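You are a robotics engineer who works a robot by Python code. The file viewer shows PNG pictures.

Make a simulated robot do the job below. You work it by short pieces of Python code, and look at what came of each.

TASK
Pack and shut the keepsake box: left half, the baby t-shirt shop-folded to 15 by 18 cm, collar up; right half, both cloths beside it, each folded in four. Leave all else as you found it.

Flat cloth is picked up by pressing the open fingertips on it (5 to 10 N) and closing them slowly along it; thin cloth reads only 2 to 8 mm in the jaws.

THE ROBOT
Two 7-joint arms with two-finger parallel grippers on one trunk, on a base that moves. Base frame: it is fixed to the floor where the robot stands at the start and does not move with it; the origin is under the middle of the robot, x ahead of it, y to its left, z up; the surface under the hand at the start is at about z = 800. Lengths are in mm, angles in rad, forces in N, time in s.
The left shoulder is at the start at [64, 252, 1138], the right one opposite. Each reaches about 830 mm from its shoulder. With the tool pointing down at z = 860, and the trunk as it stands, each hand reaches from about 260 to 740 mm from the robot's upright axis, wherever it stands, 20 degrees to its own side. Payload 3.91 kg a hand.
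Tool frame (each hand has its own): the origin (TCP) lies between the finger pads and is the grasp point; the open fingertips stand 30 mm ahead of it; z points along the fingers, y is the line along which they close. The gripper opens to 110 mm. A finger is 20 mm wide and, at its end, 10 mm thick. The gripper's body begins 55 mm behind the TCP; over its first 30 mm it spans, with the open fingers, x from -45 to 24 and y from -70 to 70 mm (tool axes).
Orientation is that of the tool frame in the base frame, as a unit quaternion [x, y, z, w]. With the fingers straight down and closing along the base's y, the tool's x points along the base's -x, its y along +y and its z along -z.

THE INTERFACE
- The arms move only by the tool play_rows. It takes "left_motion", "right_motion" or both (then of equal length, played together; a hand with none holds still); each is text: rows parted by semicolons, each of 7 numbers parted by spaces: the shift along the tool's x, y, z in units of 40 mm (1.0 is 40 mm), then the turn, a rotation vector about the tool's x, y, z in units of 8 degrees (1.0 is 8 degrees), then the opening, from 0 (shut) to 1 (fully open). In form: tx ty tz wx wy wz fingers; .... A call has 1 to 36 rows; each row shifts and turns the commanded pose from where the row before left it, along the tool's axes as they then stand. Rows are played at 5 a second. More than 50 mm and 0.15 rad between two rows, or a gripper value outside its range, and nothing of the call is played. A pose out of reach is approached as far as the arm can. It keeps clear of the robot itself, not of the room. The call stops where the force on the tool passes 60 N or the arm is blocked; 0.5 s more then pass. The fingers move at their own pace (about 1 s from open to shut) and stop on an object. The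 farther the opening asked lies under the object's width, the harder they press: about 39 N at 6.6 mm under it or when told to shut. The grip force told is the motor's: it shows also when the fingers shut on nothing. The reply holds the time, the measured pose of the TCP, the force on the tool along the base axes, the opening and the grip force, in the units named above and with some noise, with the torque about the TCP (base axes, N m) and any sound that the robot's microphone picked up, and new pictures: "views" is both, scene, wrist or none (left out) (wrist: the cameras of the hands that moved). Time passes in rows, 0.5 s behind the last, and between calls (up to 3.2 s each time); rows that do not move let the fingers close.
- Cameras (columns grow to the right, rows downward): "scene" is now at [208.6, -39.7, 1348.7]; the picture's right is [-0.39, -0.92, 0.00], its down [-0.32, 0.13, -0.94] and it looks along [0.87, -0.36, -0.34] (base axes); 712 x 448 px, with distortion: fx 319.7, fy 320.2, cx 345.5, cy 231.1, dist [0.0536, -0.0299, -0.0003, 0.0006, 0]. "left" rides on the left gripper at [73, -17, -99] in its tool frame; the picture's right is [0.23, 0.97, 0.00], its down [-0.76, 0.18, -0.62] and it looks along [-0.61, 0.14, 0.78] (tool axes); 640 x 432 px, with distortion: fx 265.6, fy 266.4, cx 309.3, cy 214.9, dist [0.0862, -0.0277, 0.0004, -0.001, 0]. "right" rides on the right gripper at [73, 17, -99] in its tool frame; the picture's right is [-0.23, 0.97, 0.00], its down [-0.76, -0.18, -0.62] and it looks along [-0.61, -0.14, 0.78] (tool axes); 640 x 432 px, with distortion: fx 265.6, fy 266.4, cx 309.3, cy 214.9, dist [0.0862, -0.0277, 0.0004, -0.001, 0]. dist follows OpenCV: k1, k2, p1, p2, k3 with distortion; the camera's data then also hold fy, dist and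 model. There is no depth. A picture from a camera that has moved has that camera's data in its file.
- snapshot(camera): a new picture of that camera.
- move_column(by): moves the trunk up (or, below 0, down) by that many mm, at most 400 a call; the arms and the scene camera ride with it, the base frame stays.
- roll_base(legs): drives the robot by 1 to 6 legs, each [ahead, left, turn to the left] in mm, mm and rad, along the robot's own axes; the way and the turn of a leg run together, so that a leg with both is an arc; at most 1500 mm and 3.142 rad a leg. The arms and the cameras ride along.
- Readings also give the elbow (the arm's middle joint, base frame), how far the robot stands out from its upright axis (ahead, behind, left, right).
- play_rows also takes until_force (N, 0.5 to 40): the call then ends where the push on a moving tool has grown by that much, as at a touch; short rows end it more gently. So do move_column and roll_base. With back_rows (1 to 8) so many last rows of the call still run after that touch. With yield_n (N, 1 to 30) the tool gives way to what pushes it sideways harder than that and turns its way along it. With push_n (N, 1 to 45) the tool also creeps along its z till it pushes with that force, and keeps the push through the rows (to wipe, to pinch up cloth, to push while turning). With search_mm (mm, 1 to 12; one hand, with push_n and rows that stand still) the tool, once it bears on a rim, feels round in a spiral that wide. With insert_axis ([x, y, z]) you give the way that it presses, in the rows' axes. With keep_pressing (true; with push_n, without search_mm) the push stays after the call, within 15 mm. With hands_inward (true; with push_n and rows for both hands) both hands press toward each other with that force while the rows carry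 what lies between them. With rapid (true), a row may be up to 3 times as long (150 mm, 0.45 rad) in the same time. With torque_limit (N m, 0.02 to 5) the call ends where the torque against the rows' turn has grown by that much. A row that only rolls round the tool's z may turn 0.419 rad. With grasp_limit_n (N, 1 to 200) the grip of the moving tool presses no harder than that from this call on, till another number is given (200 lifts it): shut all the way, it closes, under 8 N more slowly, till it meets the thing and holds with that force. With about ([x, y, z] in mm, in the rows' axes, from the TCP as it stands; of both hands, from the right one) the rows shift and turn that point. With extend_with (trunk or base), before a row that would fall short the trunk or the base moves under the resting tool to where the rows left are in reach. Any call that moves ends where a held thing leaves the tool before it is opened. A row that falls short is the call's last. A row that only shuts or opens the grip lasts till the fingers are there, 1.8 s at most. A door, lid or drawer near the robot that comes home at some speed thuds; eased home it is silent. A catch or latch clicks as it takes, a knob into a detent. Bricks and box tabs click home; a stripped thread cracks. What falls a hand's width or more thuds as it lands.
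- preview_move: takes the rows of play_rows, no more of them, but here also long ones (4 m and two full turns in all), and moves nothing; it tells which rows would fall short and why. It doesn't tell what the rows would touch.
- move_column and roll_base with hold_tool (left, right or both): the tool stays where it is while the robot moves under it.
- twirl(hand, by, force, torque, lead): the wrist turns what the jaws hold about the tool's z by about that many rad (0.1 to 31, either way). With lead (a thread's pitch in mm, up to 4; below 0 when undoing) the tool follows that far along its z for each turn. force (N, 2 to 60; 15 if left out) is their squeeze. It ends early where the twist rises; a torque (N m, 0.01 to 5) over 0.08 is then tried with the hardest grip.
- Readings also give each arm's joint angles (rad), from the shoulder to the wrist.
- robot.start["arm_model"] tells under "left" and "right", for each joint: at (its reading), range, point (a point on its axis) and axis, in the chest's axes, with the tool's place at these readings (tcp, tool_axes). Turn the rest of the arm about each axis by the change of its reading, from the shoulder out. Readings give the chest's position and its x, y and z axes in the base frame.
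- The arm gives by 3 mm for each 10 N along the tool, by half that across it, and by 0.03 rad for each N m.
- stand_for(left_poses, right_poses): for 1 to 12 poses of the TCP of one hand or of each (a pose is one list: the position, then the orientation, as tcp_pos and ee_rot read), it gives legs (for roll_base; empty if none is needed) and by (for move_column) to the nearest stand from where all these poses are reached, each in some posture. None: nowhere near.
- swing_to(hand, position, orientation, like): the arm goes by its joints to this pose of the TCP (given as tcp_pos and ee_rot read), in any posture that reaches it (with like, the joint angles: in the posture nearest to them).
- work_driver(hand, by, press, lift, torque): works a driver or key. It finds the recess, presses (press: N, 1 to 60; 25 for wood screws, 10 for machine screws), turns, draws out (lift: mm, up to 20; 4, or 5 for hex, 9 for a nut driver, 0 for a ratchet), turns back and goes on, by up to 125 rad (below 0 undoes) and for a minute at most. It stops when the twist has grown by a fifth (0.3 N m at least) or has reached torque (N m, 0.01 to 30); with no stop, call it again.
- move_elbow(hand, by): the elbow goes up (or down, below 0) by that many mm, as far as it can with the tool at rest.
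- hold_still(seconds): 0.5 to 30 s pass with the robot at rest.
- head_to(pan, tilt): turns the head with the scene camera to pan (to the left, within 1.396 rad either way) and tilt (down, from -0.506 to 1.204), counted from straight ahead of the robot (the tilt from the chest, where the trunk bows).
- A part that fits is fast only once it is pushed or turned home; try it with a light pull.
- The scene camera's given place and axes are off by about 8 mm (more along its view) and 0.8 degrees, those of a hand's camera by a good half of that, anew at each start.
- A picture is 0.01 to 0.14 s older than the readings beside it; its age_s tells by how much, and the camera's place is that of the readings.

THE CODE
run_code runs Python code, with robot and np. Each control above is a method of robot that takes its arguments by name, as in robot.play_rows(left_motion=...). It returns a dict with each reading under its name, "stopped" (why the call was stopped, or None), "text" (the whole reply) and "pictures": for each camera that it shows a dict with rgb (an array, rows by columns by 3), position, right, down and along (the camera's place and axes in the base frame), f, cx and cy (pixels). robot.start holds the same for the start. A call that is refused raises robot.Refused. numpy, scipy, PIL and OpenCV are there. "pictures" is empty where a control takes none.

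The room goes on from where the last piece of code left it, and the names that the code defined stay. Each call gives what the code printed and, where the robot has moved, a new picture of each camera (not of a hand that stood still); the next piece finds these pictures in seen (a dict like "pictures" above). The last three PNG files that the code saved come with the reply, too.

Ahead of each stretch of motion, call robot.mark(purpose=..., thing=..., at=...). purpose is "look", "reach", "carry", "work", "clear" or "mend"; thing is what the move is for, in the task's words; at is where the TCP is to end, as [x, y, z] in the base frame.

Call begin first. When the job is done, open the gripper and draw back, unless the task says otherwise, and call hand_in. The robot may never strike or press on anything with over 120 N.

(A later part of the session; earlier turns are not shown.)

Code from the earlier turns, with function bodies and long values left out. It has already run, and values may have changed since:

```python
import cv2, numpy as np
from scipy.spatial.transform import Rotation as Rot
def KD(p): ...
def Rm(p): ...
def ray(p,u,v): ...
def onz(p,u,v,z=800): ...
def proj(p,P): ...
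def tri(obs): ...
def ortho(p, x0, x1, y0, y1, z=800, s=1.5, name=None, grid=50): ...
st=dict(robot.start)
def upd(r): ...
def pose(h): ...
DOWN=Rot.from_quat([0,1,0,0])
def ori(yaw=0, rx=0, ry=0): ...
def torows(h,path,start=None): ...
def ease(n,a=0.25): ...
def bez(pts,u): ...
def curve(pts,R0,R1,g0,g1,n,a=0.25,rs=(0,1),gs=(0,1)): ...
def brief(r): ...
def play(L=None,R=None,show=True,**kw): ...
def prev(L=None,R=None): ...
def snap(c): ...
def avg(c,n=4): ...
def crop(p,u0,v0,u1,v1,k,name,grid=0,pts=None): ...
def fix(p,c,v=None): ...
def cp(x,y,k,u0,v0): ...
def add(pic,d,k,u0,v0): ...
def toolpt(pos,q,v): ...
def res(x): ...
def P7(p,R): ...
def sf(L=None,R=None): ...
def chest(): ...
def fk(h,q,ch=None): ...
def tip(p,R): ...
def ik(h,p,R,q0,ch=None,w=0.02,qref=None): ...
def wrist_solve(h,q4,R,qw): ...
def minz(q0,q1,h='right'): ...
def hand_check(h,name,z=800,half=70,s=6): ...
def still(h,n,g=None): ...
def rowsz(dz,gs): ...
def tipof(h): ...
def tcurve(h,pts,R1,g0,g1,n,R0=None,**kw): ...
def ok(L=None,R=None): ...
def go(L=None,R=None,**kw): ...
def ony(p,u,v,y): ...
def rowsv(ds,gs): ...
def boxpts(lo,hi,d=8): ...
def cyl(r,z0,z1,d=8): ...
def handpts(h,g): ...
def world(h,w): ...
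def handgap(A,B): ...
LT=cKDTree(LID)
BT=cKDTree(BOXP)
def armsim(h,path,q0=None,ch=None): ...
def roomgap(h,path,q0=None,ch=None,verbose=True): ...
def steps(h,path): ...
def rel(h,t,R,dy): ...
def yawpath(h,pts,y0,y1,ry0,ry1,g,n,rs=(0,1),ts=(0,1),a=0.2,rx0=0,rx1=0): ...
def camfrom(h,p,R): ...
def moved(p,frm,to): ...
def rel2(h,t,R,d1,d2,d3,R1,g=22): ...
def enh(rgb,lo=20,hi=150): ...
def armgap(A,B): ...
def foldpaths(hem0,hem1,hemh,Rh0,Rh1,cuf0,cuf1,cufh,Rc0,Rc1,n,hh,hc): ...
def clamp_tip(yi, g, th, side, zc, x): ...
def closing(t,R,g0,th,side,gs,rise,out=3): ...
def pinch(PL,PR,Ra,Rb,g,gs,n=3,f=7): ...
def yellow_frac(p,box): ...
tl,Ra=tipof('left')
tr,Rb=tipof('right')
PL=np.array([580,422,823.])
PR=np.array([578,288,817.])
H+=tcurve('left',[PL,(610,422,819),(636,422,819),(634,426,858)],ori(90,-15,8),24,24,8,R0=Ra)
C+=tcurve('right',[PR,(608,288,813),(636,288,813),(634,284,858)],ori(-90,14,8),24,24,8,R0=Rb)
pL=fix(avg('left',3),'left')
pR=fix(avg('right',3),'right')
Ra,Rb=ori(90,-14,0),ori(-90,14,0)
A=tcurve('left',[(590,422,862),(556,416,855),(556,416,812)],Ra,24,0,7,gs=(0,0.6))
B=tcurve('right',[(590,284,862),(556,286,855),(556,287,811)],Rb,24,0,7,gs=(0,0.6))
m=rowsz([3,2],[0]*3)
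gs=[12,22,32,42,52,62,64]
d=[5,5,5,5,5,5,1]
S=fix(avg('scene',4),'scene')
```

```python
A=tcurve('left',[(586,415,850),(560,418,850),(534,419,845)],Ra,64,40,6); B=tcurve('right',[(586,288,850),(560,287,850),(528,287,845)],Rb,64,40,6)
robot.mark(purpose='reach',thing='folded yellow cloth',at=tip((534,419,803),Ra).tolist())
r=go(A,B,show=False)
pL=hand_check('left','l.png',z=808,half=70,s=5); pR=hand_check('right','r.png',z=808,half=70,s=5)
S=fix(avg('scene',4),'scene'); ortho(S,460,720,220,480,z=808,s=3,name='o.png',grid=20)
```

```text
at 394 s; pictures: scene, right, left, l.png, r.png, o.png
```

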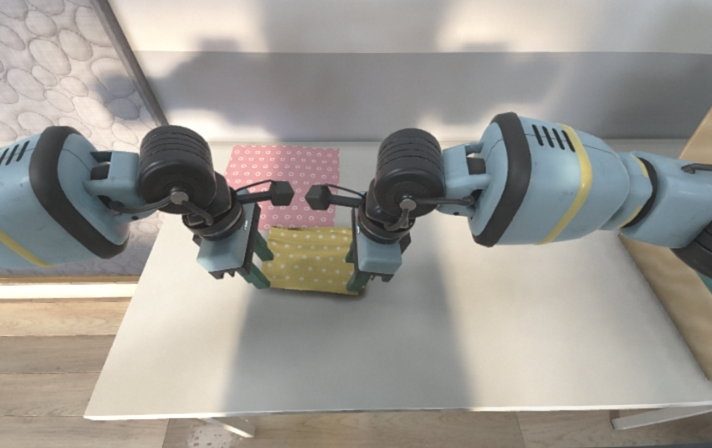

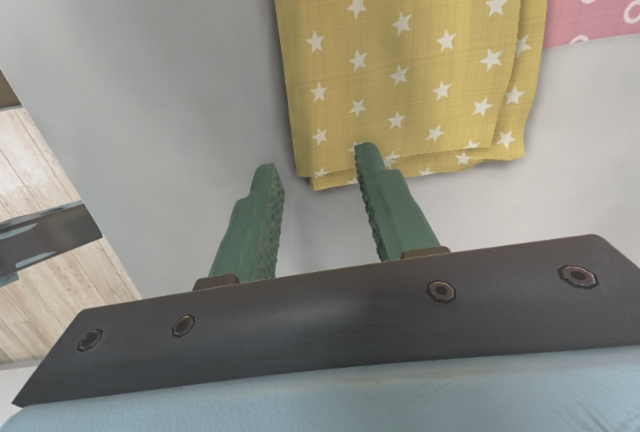

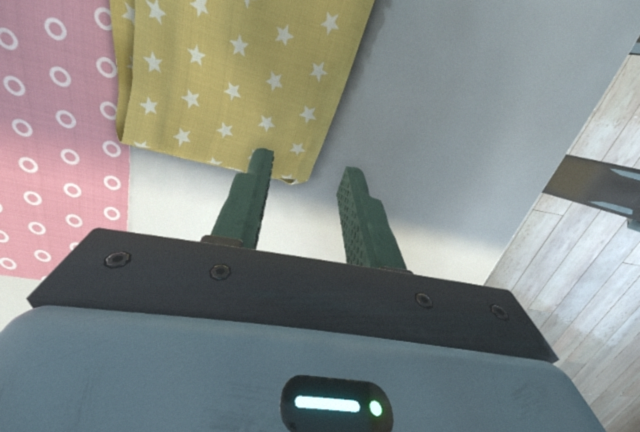

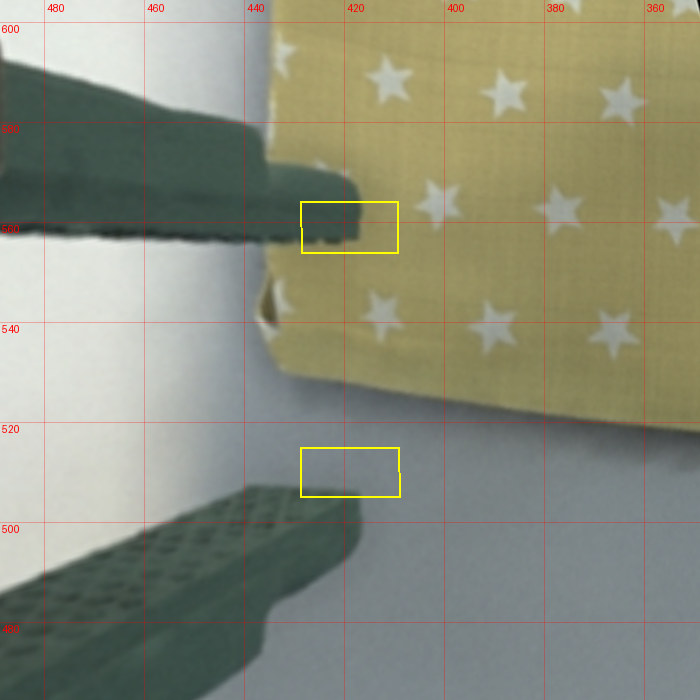

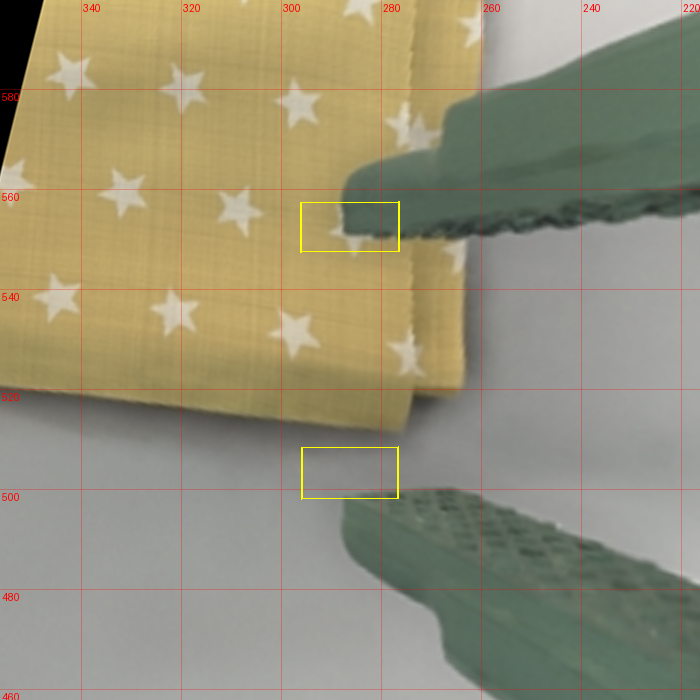

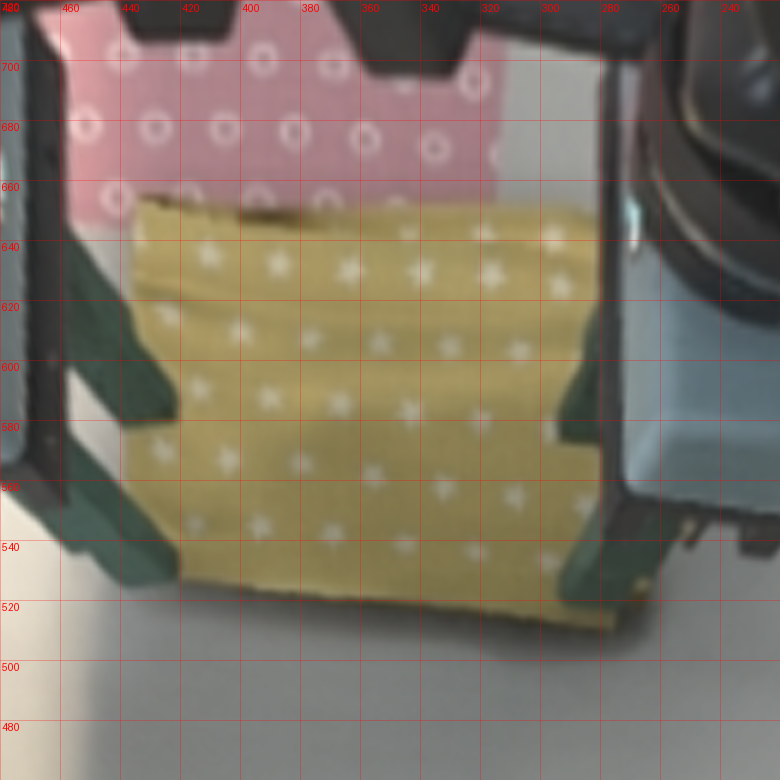

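```python
Ra,Rb=ori(90,-14,-4),ori(-90,14,-4)
g=33
A=tcurve('left',[np.array([539,418,804.5])-7*Ra.apply([0,0,1])],Ra,40,g,4); B=tcurve('right',[np.array([526,289,803])-7*Rb.apply([0,0,1])],Rb,40,g,4)
r=go(A,B,show=False)
m=rowsz([3,2],[g]*4); upd(robot.play_rows(left_motion=m,right_motion=m,push_n=6)); print(tipof('left')[0].round(1),st['left_ft_force'],tipof('right')[0].round(1),st['right_ft_force'])
gs=[28,23,18,13,0,0]; d=[2.3,2.3,2.3,2.3,3]
r=upd(robot.play_rows(left_motion=rowsv([(0,-x,0) for x in d],gs),right_motion=rowsv([(0,x,0) for x in d],gs),push_n=6))
for h in ('left','right'): print(h,tipof(h)[0].round(1),st[h+'_finger_gap'],st[h+'_grasp_force'],st[h+'_ft_force'])
S=fix(avg('scene',4),'scene'); crop(S,235,215,395,315,6,'s.png',grid=20)
```

```text
[539.6 418.2 803.7] [-1.3, 2.8, 8.2] [526.4 289.8 802.1] [-0.2, -1.1, 7.0]
left [550.2 416.4 804.9] 7.8 19.5 [-2.2, -2.4, 7.2]
right [537.7 290.7 803.1] 4.1 9.9 [-1.6, 0.9, 6.3]
at 398 s; pictures: scene, right, left, s.png
```

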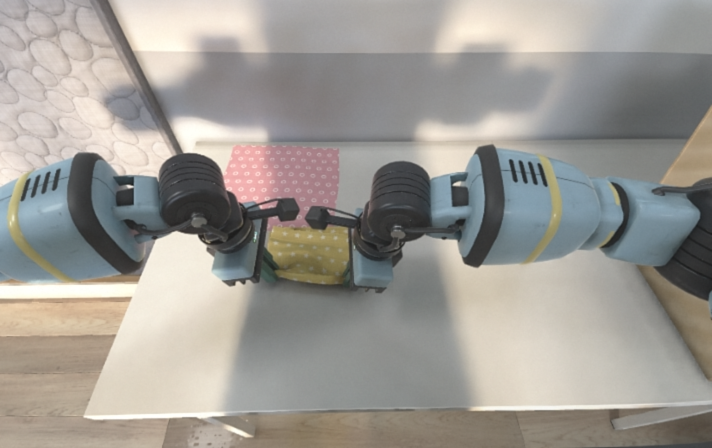

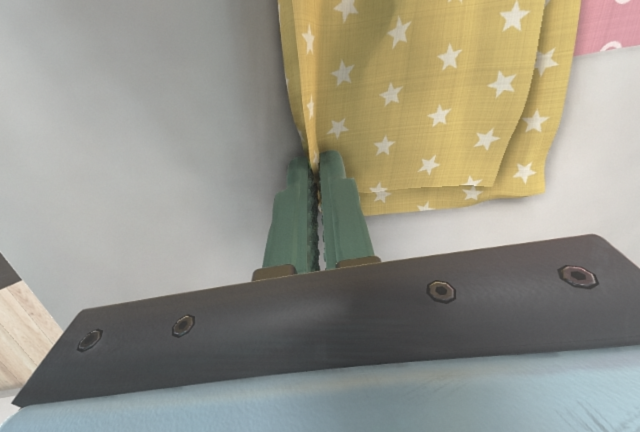

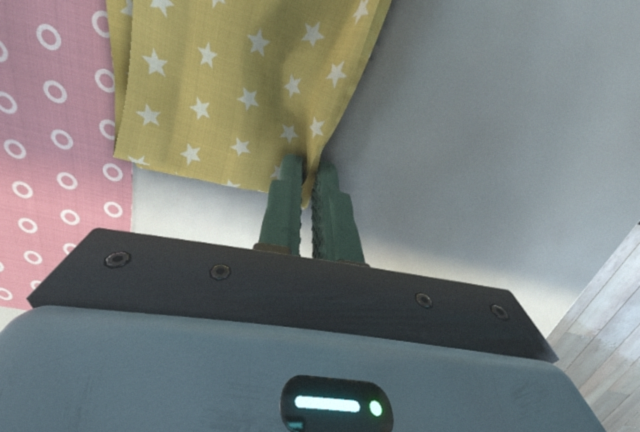

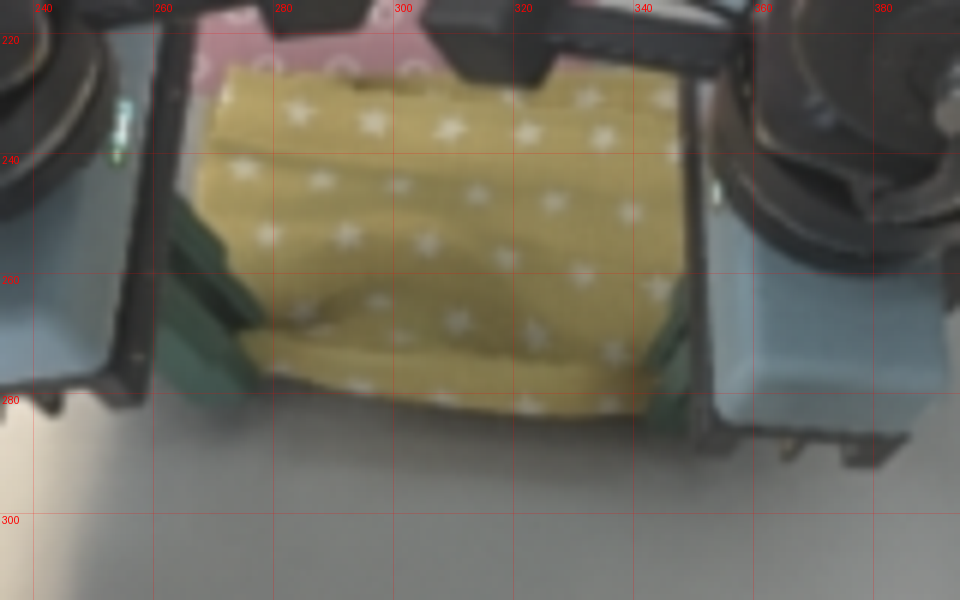

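```python
tl,Ra=tipof('left'); tr,Rb=tipof('right')
A=tcurve('left',[(551,418,840),(562,418,868)],ori(90,-14,2),0,0,5); B=tcurve('right',[(539,288,840),(550,288,868)],ori(-90,14,2),0,0,5)
robot.mark(purpose='carry',thing='folded yellow cloth',at=[560,-470,850])
r=go(A,B,show=False)
for h in ('left','right'): print(h,tipof(h)[0].round(1),st[h+'_finger_gap'],st[h+'_grasp_force'],st[h+'_ft_force'])
S=fix(avg('scene',4),'scene'); crop(S,235,195,395,305,6,'s.png',grid=20)
```

```text
left [562.7 418.8 865.2] 4.6 6.7 [-0.6, -3.9, -0.7]
right [550.5 288.4 865.8] 3.5 7.7 [-0.1, 2.9, 0.0]
at 399 s; pictures: scene, right, left, s.png
```

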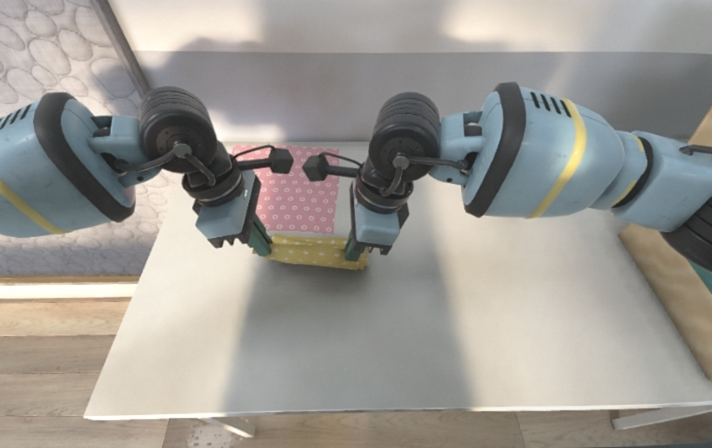

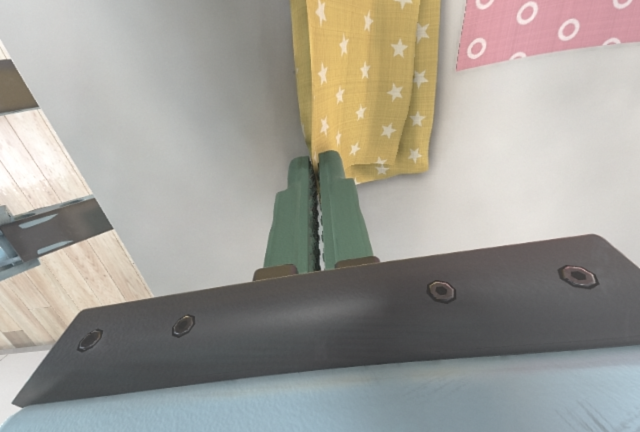

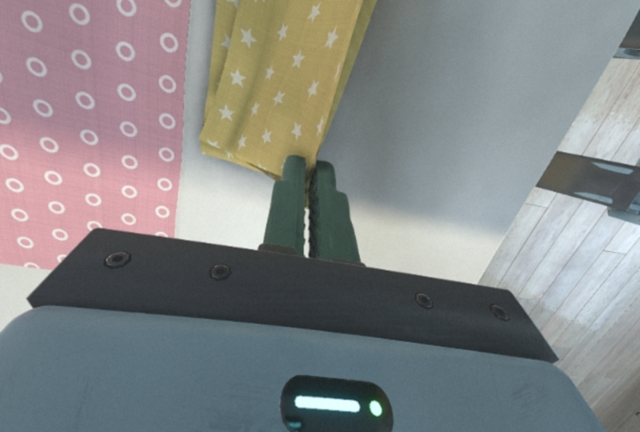

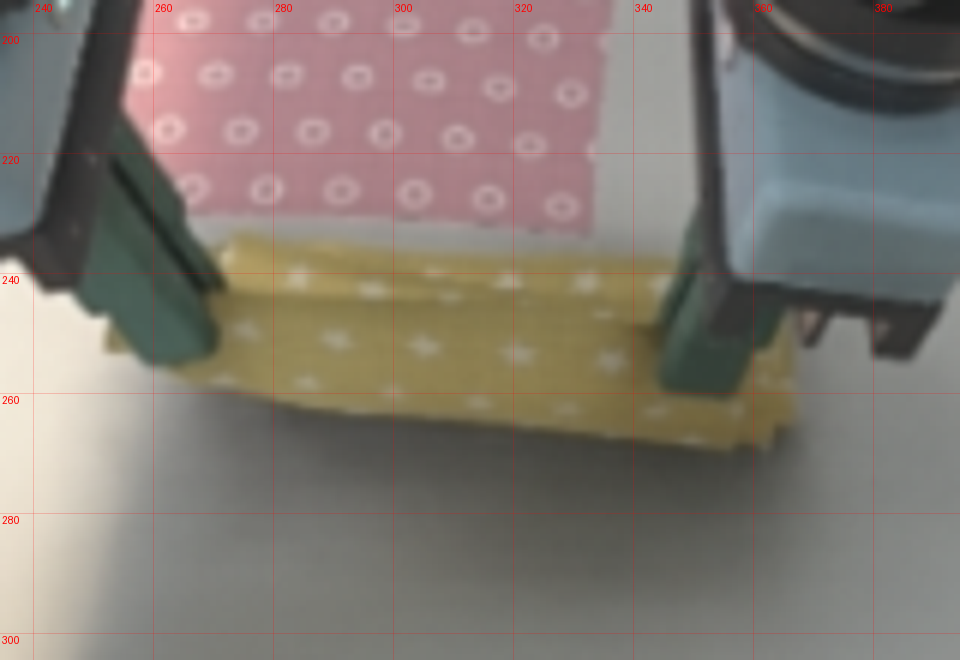

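```python
def pair(m,psi,off,rxL,rxR,ry,g=(0,0)):
    Z=Rot.from_euler('z',psi,degrees=True); o=Z.apply(off); Ra=Z*ori(90,rxL,ry); Rb=Z*ori(-90,rxR,ry)
    return (tip(np.array(m)+o,Ra),Ra,g[0]),(tip(np.array(m)-o,Rb),Rb,g[1])
def pairpath(pts,s0,s1,n,rs=(0,1),ts=(0,1),a=0.22):
    # s=(psi,offx,offy,offz,rxL,rxR,ry)
    A=[];B=[]; s0=np.array(s0,float); s1=np.array(s1,float)
    for (p,_,_),e in zip(curve(pts,DOWN,DOWN,0,0,n,a=a),ease(n,a)):
        f=np.clip((e-rs[0])/(rs[1]-rs[0]),0,1); k=np.clip((e-ts[0])/(ts[1]-ts[0]),0,1)
        s=s0+(s1-s0)*k; s[0]=s0[0]+(s1[0]-s0[0])*f
        x,y=pair(p,s[0],s[1:4],s[4],s[5],s[6]); A.append(x); B.append(y)
    return A,B
tl,Ra=tipof('left'); tr,Rb=tipof('right'); m0=(tl+tr)/2; o0=(tl-tr)/2; print(m0,o0)
s0=(0,o0[0],o0[1]-1.5,0,-14,14,2); s1=(-72,o0[0],o0[1]-1.5,0,-9,20,0)
A,B=pairpath([m0,m0+[10,0,70],(520,330,990),(490,307,1010)],s0,s1,17,rs=(0.22,1),ts=(0,1))
print(steps('left',A),steps('right',B),handgap(A,B),armgap(A,B),ok(A,B))
# the final pose in the box
for xc in (495,500,505):
    a,b=pair((xc,-470,818),-87,(6,63.7,0),-9,20,0,(22,22)); 
    f=lambda h,w:(LT.query(world(h,w))[0].min().round(),BT.query(world(h,w)[world(h,w)[:,2]>830])[0].min().round())
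    print(xc,f('left',a),f('right',b))
```

```text
[556.6  353.61 865.5 ] [ 6.07 65.23 -0.26]
(np.float64(14.7), 0.114) (np.float64(16.5), 0.114) [1. 1. 1. 1. 2. 2. 2. 2. 1. 1. 1. 2. 2. 1. 2. 2. 2.] [69, 69, 69, 69, 68, 68, 68, 68, 68, 68, 67, 67, 67, 67, 66, 65, 64] True
495 (np.float64(21.0), np.float64(25.0)) (np.float64(173.0), np.float64(14.0))
500 (np.float64(17.0), np.float64(23.0)) (np.float64(169.0), np.float64(13.0))
505 (np.float64(12.0), np.float64(23.0)) (np.float64(164.0), np.float64(11.0))
at 399 s; pictures: scene
```

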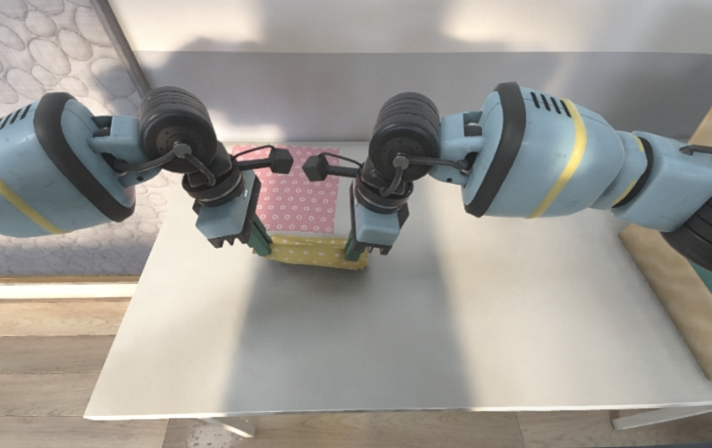

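```python
s1=(-72,o0[0],o0[1]-1.5,0,-10,21,0)
A,B=pairpath([m0,m0+[10,0,70],(520,330,990),(490,307,1010)],s0,s1,17,rs=(0.22,1),ts=(0,0.5))
r=go(A,B)
S=fix(avg('scene',4),'scene')
```

```text
stopped: None
left pos [558.5, 322.6, 1038.4] z [-0.17, -0.05, -0.98] y [-0.31, 0.95, 0.01] F [0.1, 0.1, 0.2] gap 4.3 grip 4.8 elb [478.0, 612.9, 1165.1] q [2.121, 0.251, -1.401, 1.52, -1.326, 1.761, -1.503]
right pos [417.4, 290.0, 1037.4] z [0.34, 0.1, -0.93] y [0.31, -0.95, 0.01] F [0.1, 0.2, -0.3] gap 3.5 grip 7.5 elb [468.1, -15.0, 1184.2] q [2.178, 0.298, -1.379, 2.335, -1.681, 1.707, 1.7]
left joints allow a turn about the tool's z of: [1.396, -5.061] | right joints allow a turn about the tool's z of: [1.222, -4.712] | robot x, y, heading: [85.0, 307.0, -0.006] | chest position: [129.7, 309.4, 1143.1] | stops so far: 1
at 404 s; pictures: scene, right, left
```

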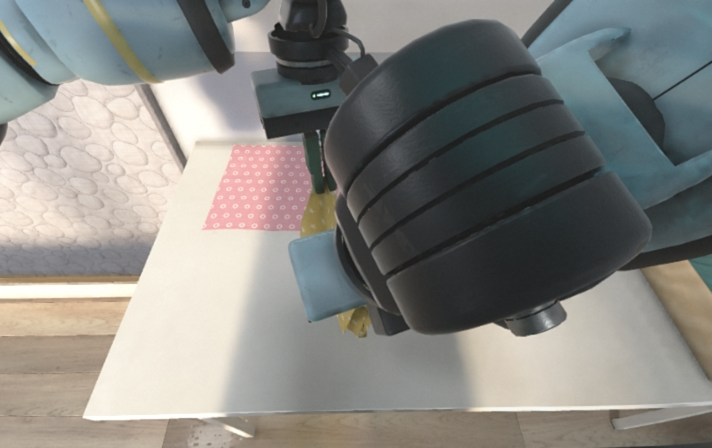

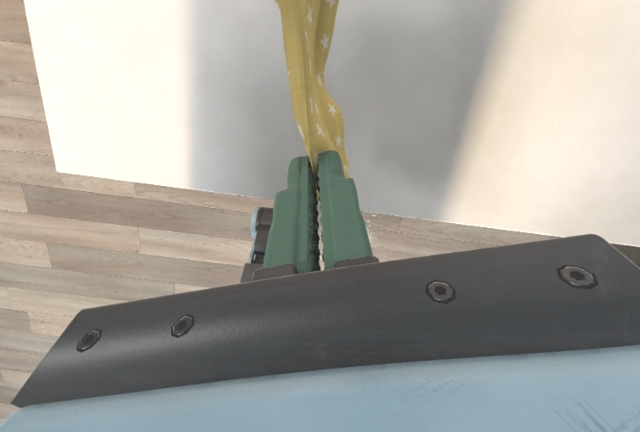

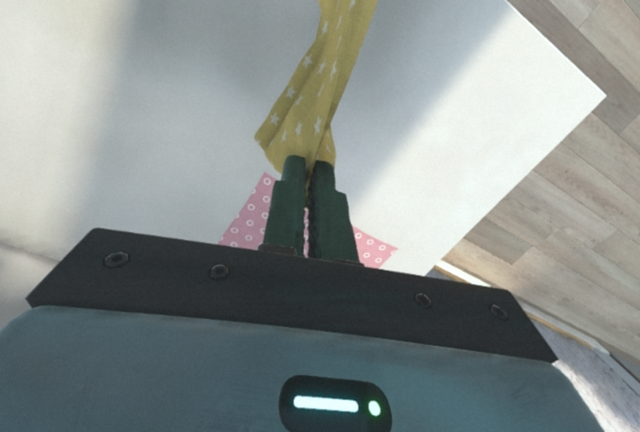

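```python
r=upd(robot.roll_base(legs=[[2,-690,0],[0,0,-0.255]])); brief(r)
S=fix(avg('scene',4),'scene'); pL=fix(avg('left',3),'left'); pR=fix(avg('right',3),'right')
print(tipof('left')[0],tipof('right')[0])
```

```text
stopped: stopped in leg 1: the robot was blocked (the scanner: something stands in the base's way); the commanded pose is now the measured one
left pos [554.9, -357.9, 1038.2] z [-0.17, -0.05, -0.98] y [-0.31, 0.95, 0.01] F [-0.2, 0.0, 0.2] gap 4.3 grip 4.8 elb [474.8, -67.0, 1164.9] q [2.119, 0.251, -1.4, 1.52, -1.326, 1.759, -1.501]
right pos [413.4, -390.7, 1037.2] z [0.34, 0.11, -0.93] y [0.31, -0.95, 0.0] F [0.2, 0.0, -0.1] gap 3.5 grip 7.1 elb [464.0, -695.1, 1183.9] q [2.176, 0.298, -1.379, 2.337, -1.681, 1.705, 1.7]
robot x, y, heading: [79.3, -368.8, -0.009] | chest position: [126.0, -370.3, 1143.1] | stops so far: 2 | stopped in leg 1: the robot was blocked (the scanner: something stands in the base's way); the commanded pose is now the measured one
[ 549.86 -359.3  1008.66] [ 423.71 -387.52 1009.21]
at 415 s; pictures: scene, right, left
```

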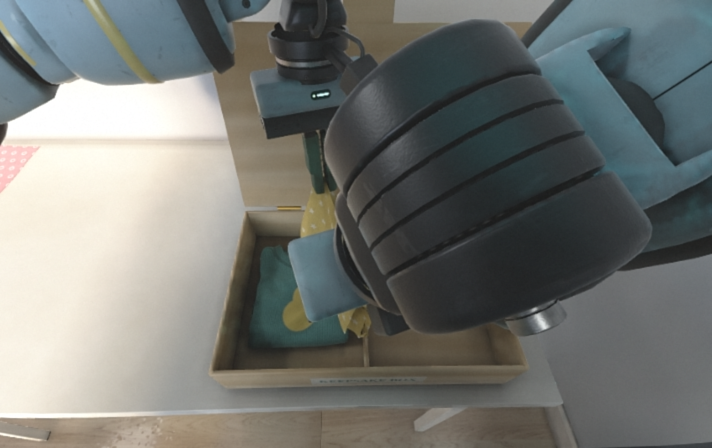

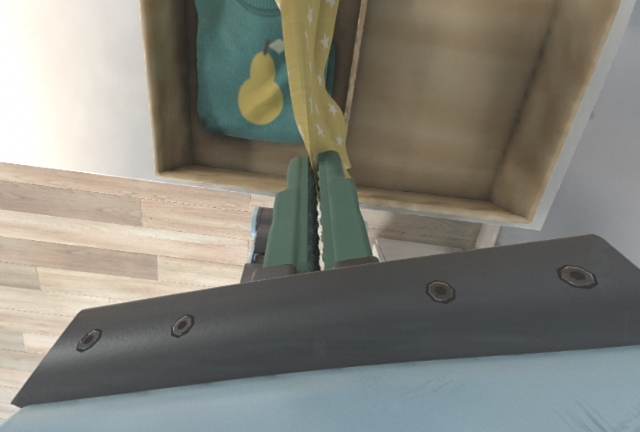

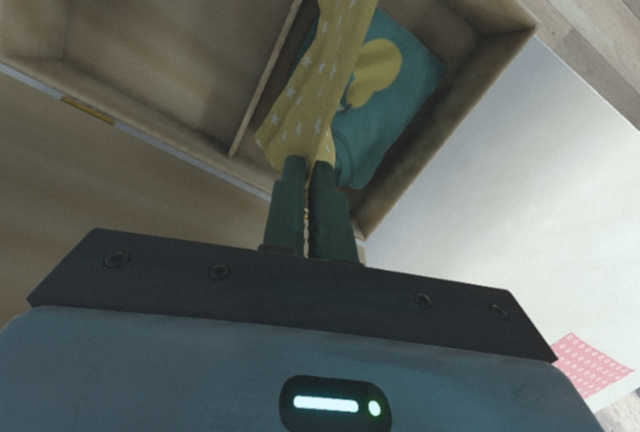

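```python
r=upd(robot.roll_base(legs=[[0,0,-0.255]])); brief(r)
S=fix(avg('scene',4),'scene'); pL=fix(avg('left',3),'left'); pR=fix(avg('right',3),'right')
print(tipof('left')[0],tipof('right')[0])
ortho(pR,340,680,-660,-190,z=872,s=2,name='r.png',grid=20); ortho(pL,340,680,-660,-190,z=872,s=2,name='l.png',grid=20)
```

```text
stopped: None
left pos [542.5, -478.5, 1038.5] z [-0.17, -0.0, -0.98] y [-0.06, 1.0, 0.01] F [-0.3, 0.3, 0.1] gap 4.3 grip 4.4 elb [539.0, -178.0, 1164.8] q [2.121, 0.251, -1.401, 1.52, -1.326, 1.761, -1.501]
right pos [397.4, -474.2, 1037.0] z [0.36, 0.02, -0.93] y [0.06, -1.0, 0.0] F [0.1, 0.2, 0.1] gap 3.5 grip 7.5 elb [368.9, -782.1, 1184.1] q [2.176, 0.3, -1.379, 2.337, -1.681, 1.705, 1.698]
robot x, y, heading: [80.3, -372.0, -0.267] | chest position: [124.5, -381.6, 1143.0] | stops so far: 2
[ 537.3  -478.59 1008.95] [ 408.13 -473.72 1008.99]
at 418 s; pictures: scene, right, left, r.png, l.png
```

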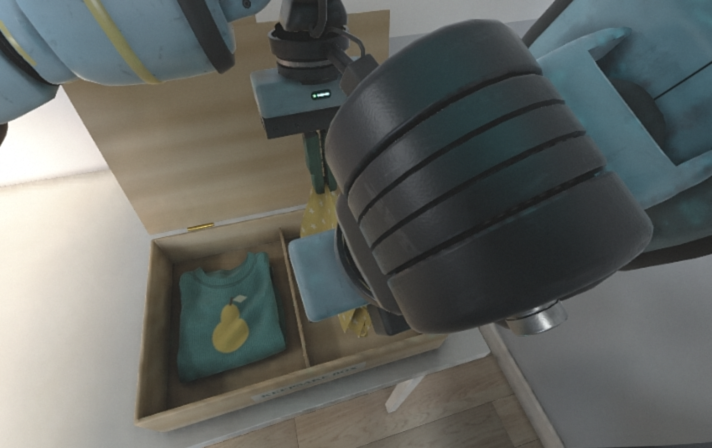

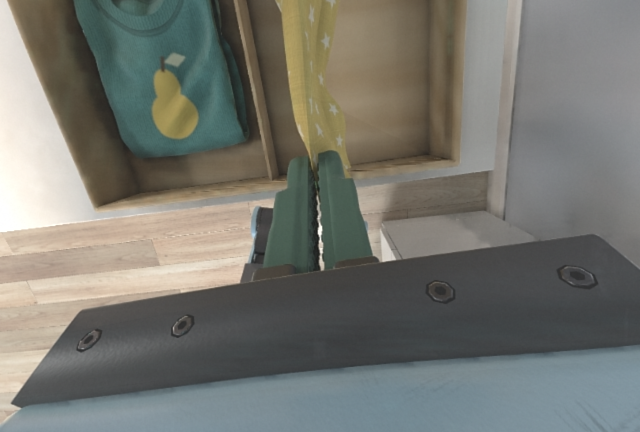

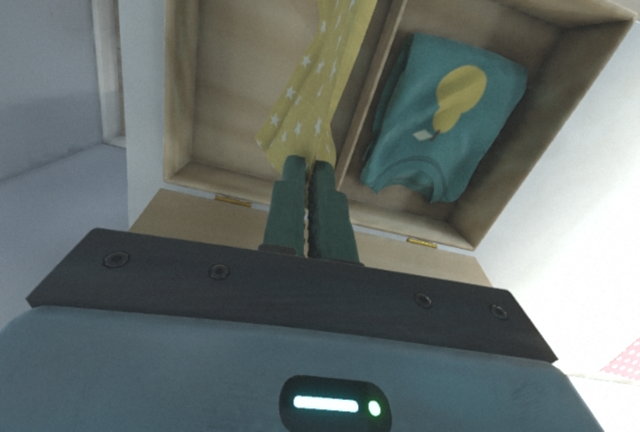

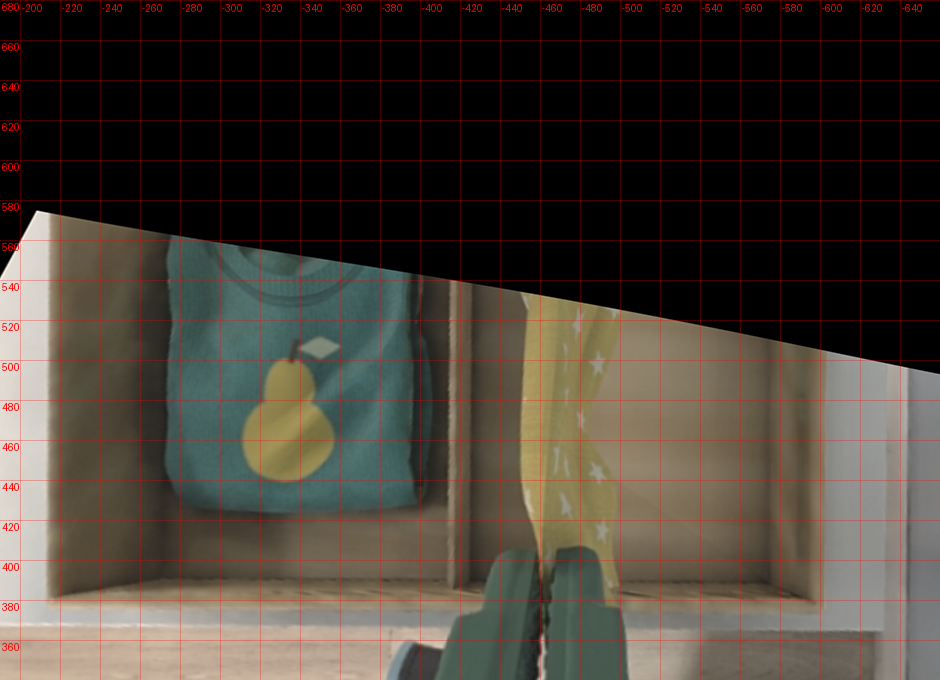

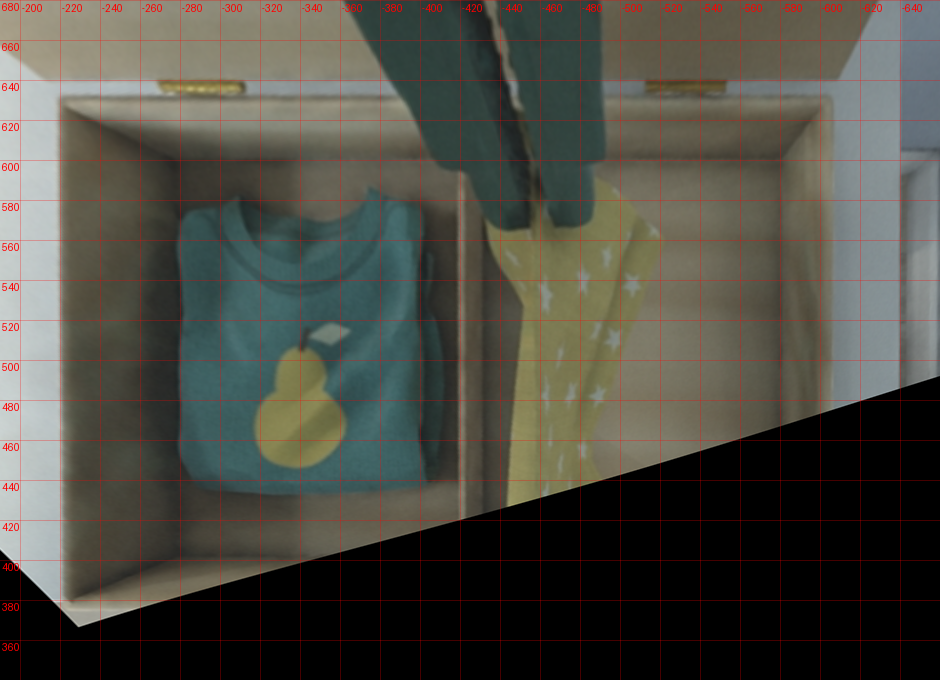

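```python
tl,Ra=tipof('left'); tr,Rb=tipof('right'); m0=(tl+tr)/2
psi=-72+np.degrees(-0.267+0.006); print(psi,m0)
sA=(psi,o0[0],o0[1]-1.5,0,-10,21,0); sB=(-87,o0[0],o0[1]-1.5,0,-10,21,0); sC=(-87,o0[0],o0[1]-1.5,0,-10,21,-10)
A1,B1=pairpath([m0,(497,-545,1005),(497,-558,975),(497,-558,918)],sA,sB,8)
A2,B2=pairpath([(497,-558,918),(497,-540,903),(497,-472,880),(497,-460,819)],sB,sC,10)
A=A1+A2;B=B1+B2
print(steps('left',A),steps('right',B),armgap(A,B)); roomgap('left',A); roomgap('right',B); print(ok(A,B))
```

```text
-86.95419845291448 [ 472.71 -476.15 1008.97]
(np.float64(21.6), 0.021) (np.float64(21.6), 0.021) [69, 68, 66, 64, 64, 64, 65, 65, 67, 68, 69, 70, 71, 71, 71, 71, 71, 71]
left hand-lid 22 hand-box 17 arm-lid 27 arm-box 111 lowest 816 ikerr 0.0 q end [ 1.8   0.41 -1.54  1.6  -1.6   1.35 -1.68] elbow [ 533. -122. 1059.]
right hand-lid 176 hand-box 5 arm-lid 239 arm-box 97 lowest 814 ikerr 0.0 q end [ 1.84  0.13 -1.79  2.14 -2.22  1.7   1.68] elbow [ 385. -730. 1060.]
True
at 418 s; pictures: scene
```

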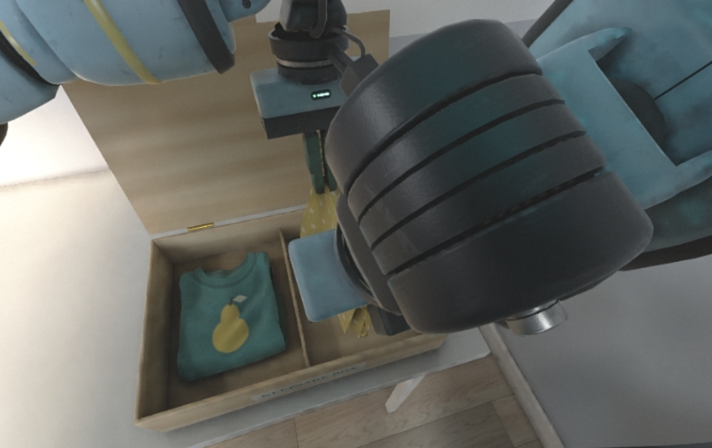

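```python
sC=(-87,o0[0],o0[1]-1.5,0,-11,20,-3)
A1,B1=pairpath([m0,(501,-545,1005),(501,-558,975),(501,-558,918)],sA,sB,8)
A2,B2=pairpath([(501,-558,918),(501,-540,903),(501,-472,880),(501,-460,821)],sB,sC,10)
A=A1+A2;B=B1+B2
roomgap('left',A); roomgap('right',B)
robot.mark(purpose='carry',thing='folded yellow cloth',at=A[-1][0].tolist())
r=go(A,B)
S=fix(avg('scene',4),'scene'); pL=fix(avg('left',3),'left'); pR=fix(avg('right',3),'right')
ortho(pR,360,660,-620,-390,z=812,s=3,name='r.png',grid=20); ortho(pL,360,660,-620,-390,z=812,s=3,name='l.png',grid=20)
```

```text
left hand-lid 14 hand-box 22 arm-lid 19 arm-box 115 lowest 819 ikerr 0.0 q end [ 1.84  0.33 -1.57  1.49 -1.56  1.46 -1.68] elbow [ 535. -150. 1067.]
right hand-lid 169 hand-box 14 arm-lid 240 arm-box 99 lowest 817 ikerr 0.0 q end [ 1.81  0.22 -1.74  2.17 -2.23  1.59  1.65] elbow [ 373. -758. 1054.]
stopped: None
left pos [570.2, -461.6, 850.7] z [-0.19, -0.06, -0.98] y [-0.05, 1.0, -0.05] F [-0.1, -0.2, 0.8] gap 4.3 grip 5.5 elb [534.0, -151.1, 1065.2] q [1.824, 0.328, -1.555, 1.487, -1.573, 1.466, -1.681]
right pos [426.2, -456.5, 849.4] z [0.35, -0.03, -0.94] y [0.05, -1.0, 0.05] F [0.1, 0.3, 0.2] gap 3.5 grip 7.1 elb [373.0, -758.1, 1052.2] q [1.805, 0.223, -1.738, 2.164, -2.231, 1.604, 1.644]
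left joints allow a turn about the tool's z of: [1.222, -4.712] | right joints allow a turn about the tool's z of: [1.745, -4.189] | robot x, y, heading: [80.3, -372.1, -0.268] | chest position: [124.3, -382.0, 1143.3] | stops so far: 2
at 423 s; pictures: scene, right, left, r.png, l.png
```

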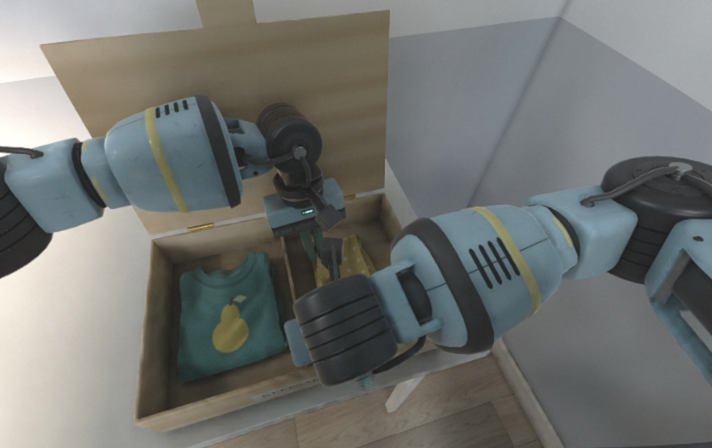

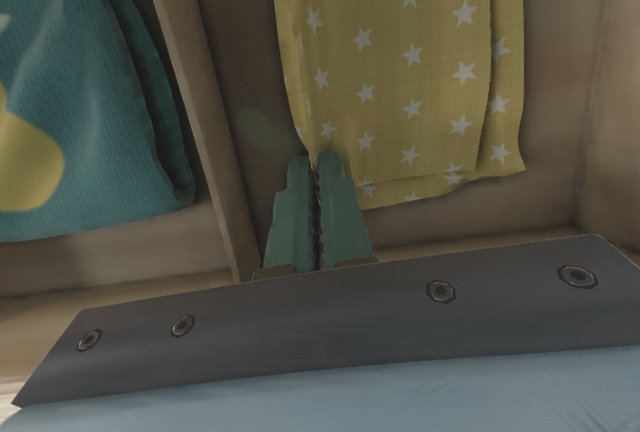

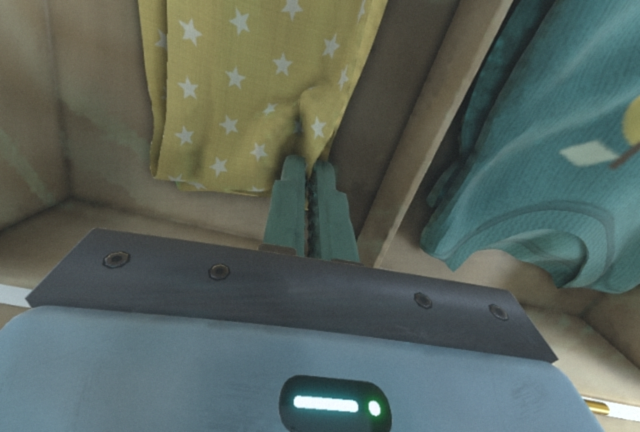

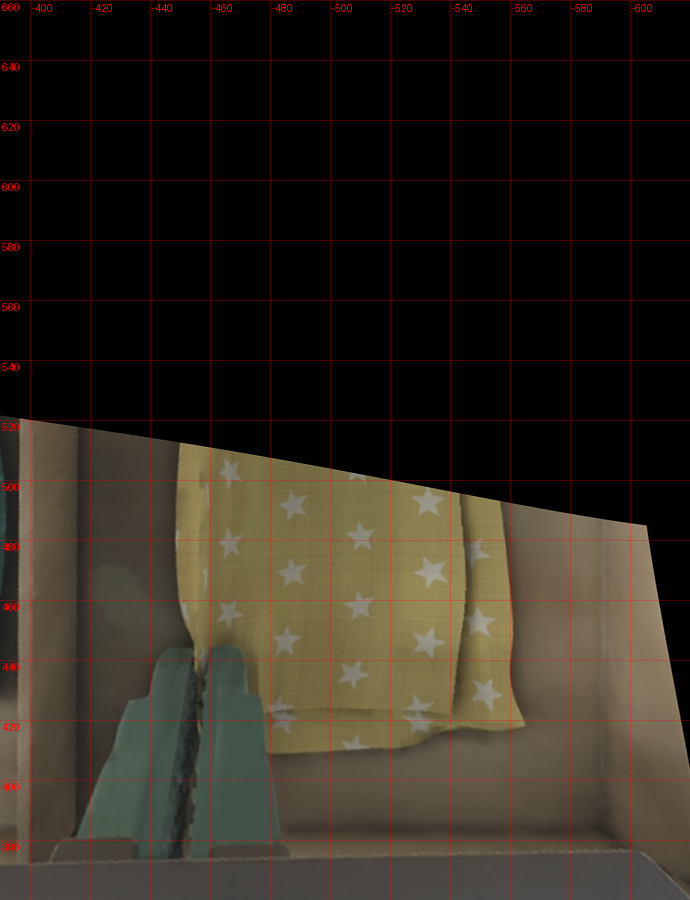

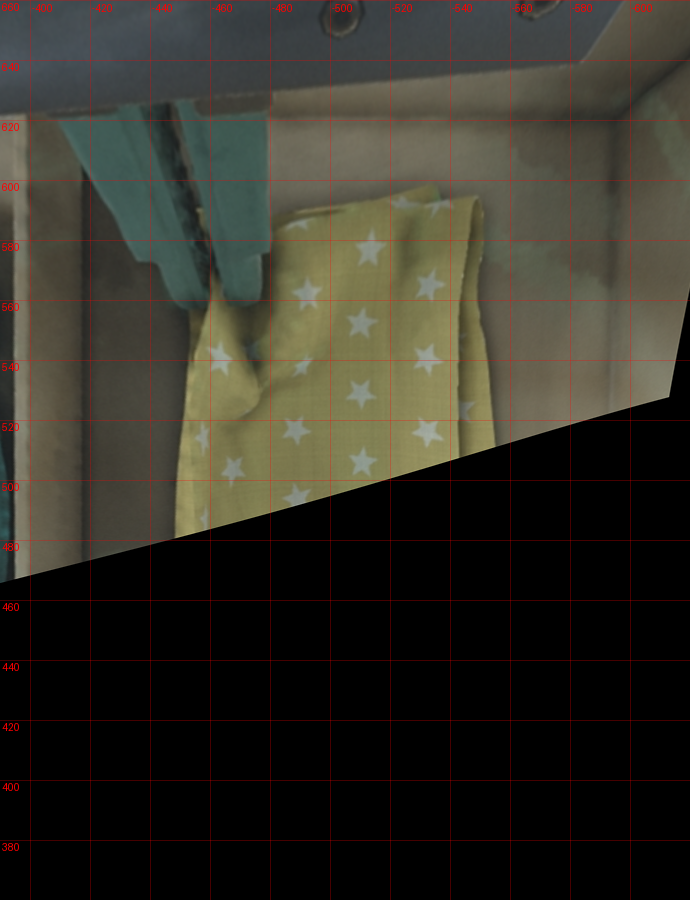

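```python
tl,Ra=tipof('left'); tr,Rb=tipof('right'); print(tl,tr)
A=[(tip(tl+[0,0,-3],Ra),Ra,12),(tip(tl+[0,0,-3],Ra),Ra,22),(tip(tl+[0,0,-3],Ra),Ra,24)]; B=[(tip(tr+[0,0,-3],Rb),Rb,12),(tip(tr+[0,0,-3],Rb),Rb,22),(tip(tr+[0,0,-3],Rb),Rb,24)]
A+=tcurve('left',[tl+[0,0,-3],tl+[0,8,10],tl+[-3,4,45]],Ra,24,24,4,R0=Ra); B+=tcurve('right',[tr+[0,0,-3],tr+[0,8,10],tr+[-6,4,45]],Rb,24,24,4,R0=Rb)
roomgap('left',A); roomgap('right',B)
robot.mark(purpose='clear',thing='folded yellow cloth',at=A[-1][0].tolist())
r=go(A,B,show=False)
S=fix(avg('scene',4),'scene'); pL=fix(avg('left',3),'left'); pR=fix(avg('right',3),'right')
q=dict(pL); q['rgb']=enh(pL['rgb'],15,150); crop(q,120,0,460,260,3,'l.png',grid=20)
q=dict(pR); q['rgb']=enh(pR['rgb'],15,160); crop(q,180,0,540,260,3,'r.png',grid=20)
```

```text
[ 564.51 -463.47  821.3 ] [ 436.57 -457.49  821.27]
left hand-lid 14 hand-box 15 arm-lid 19 arm-box 112 lowest 815 ikerr 0.0 q end [ 1.89  0.35 -1.52  1.55 -1.52  1.53 -1.64] elbow [ 539. -144. 1087.]
right hand-lid 169 hand-box 10 arm-lid 240 arm-box 96 lowest 814 ikerr 0.0 q end [ 1.87  0.21 -1.65  2.22 -2.12  1.68  1.67] elbow [ 380. -754. 1075.]
at 429 s; pictures: scene, right, left, l.png, r.png
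```

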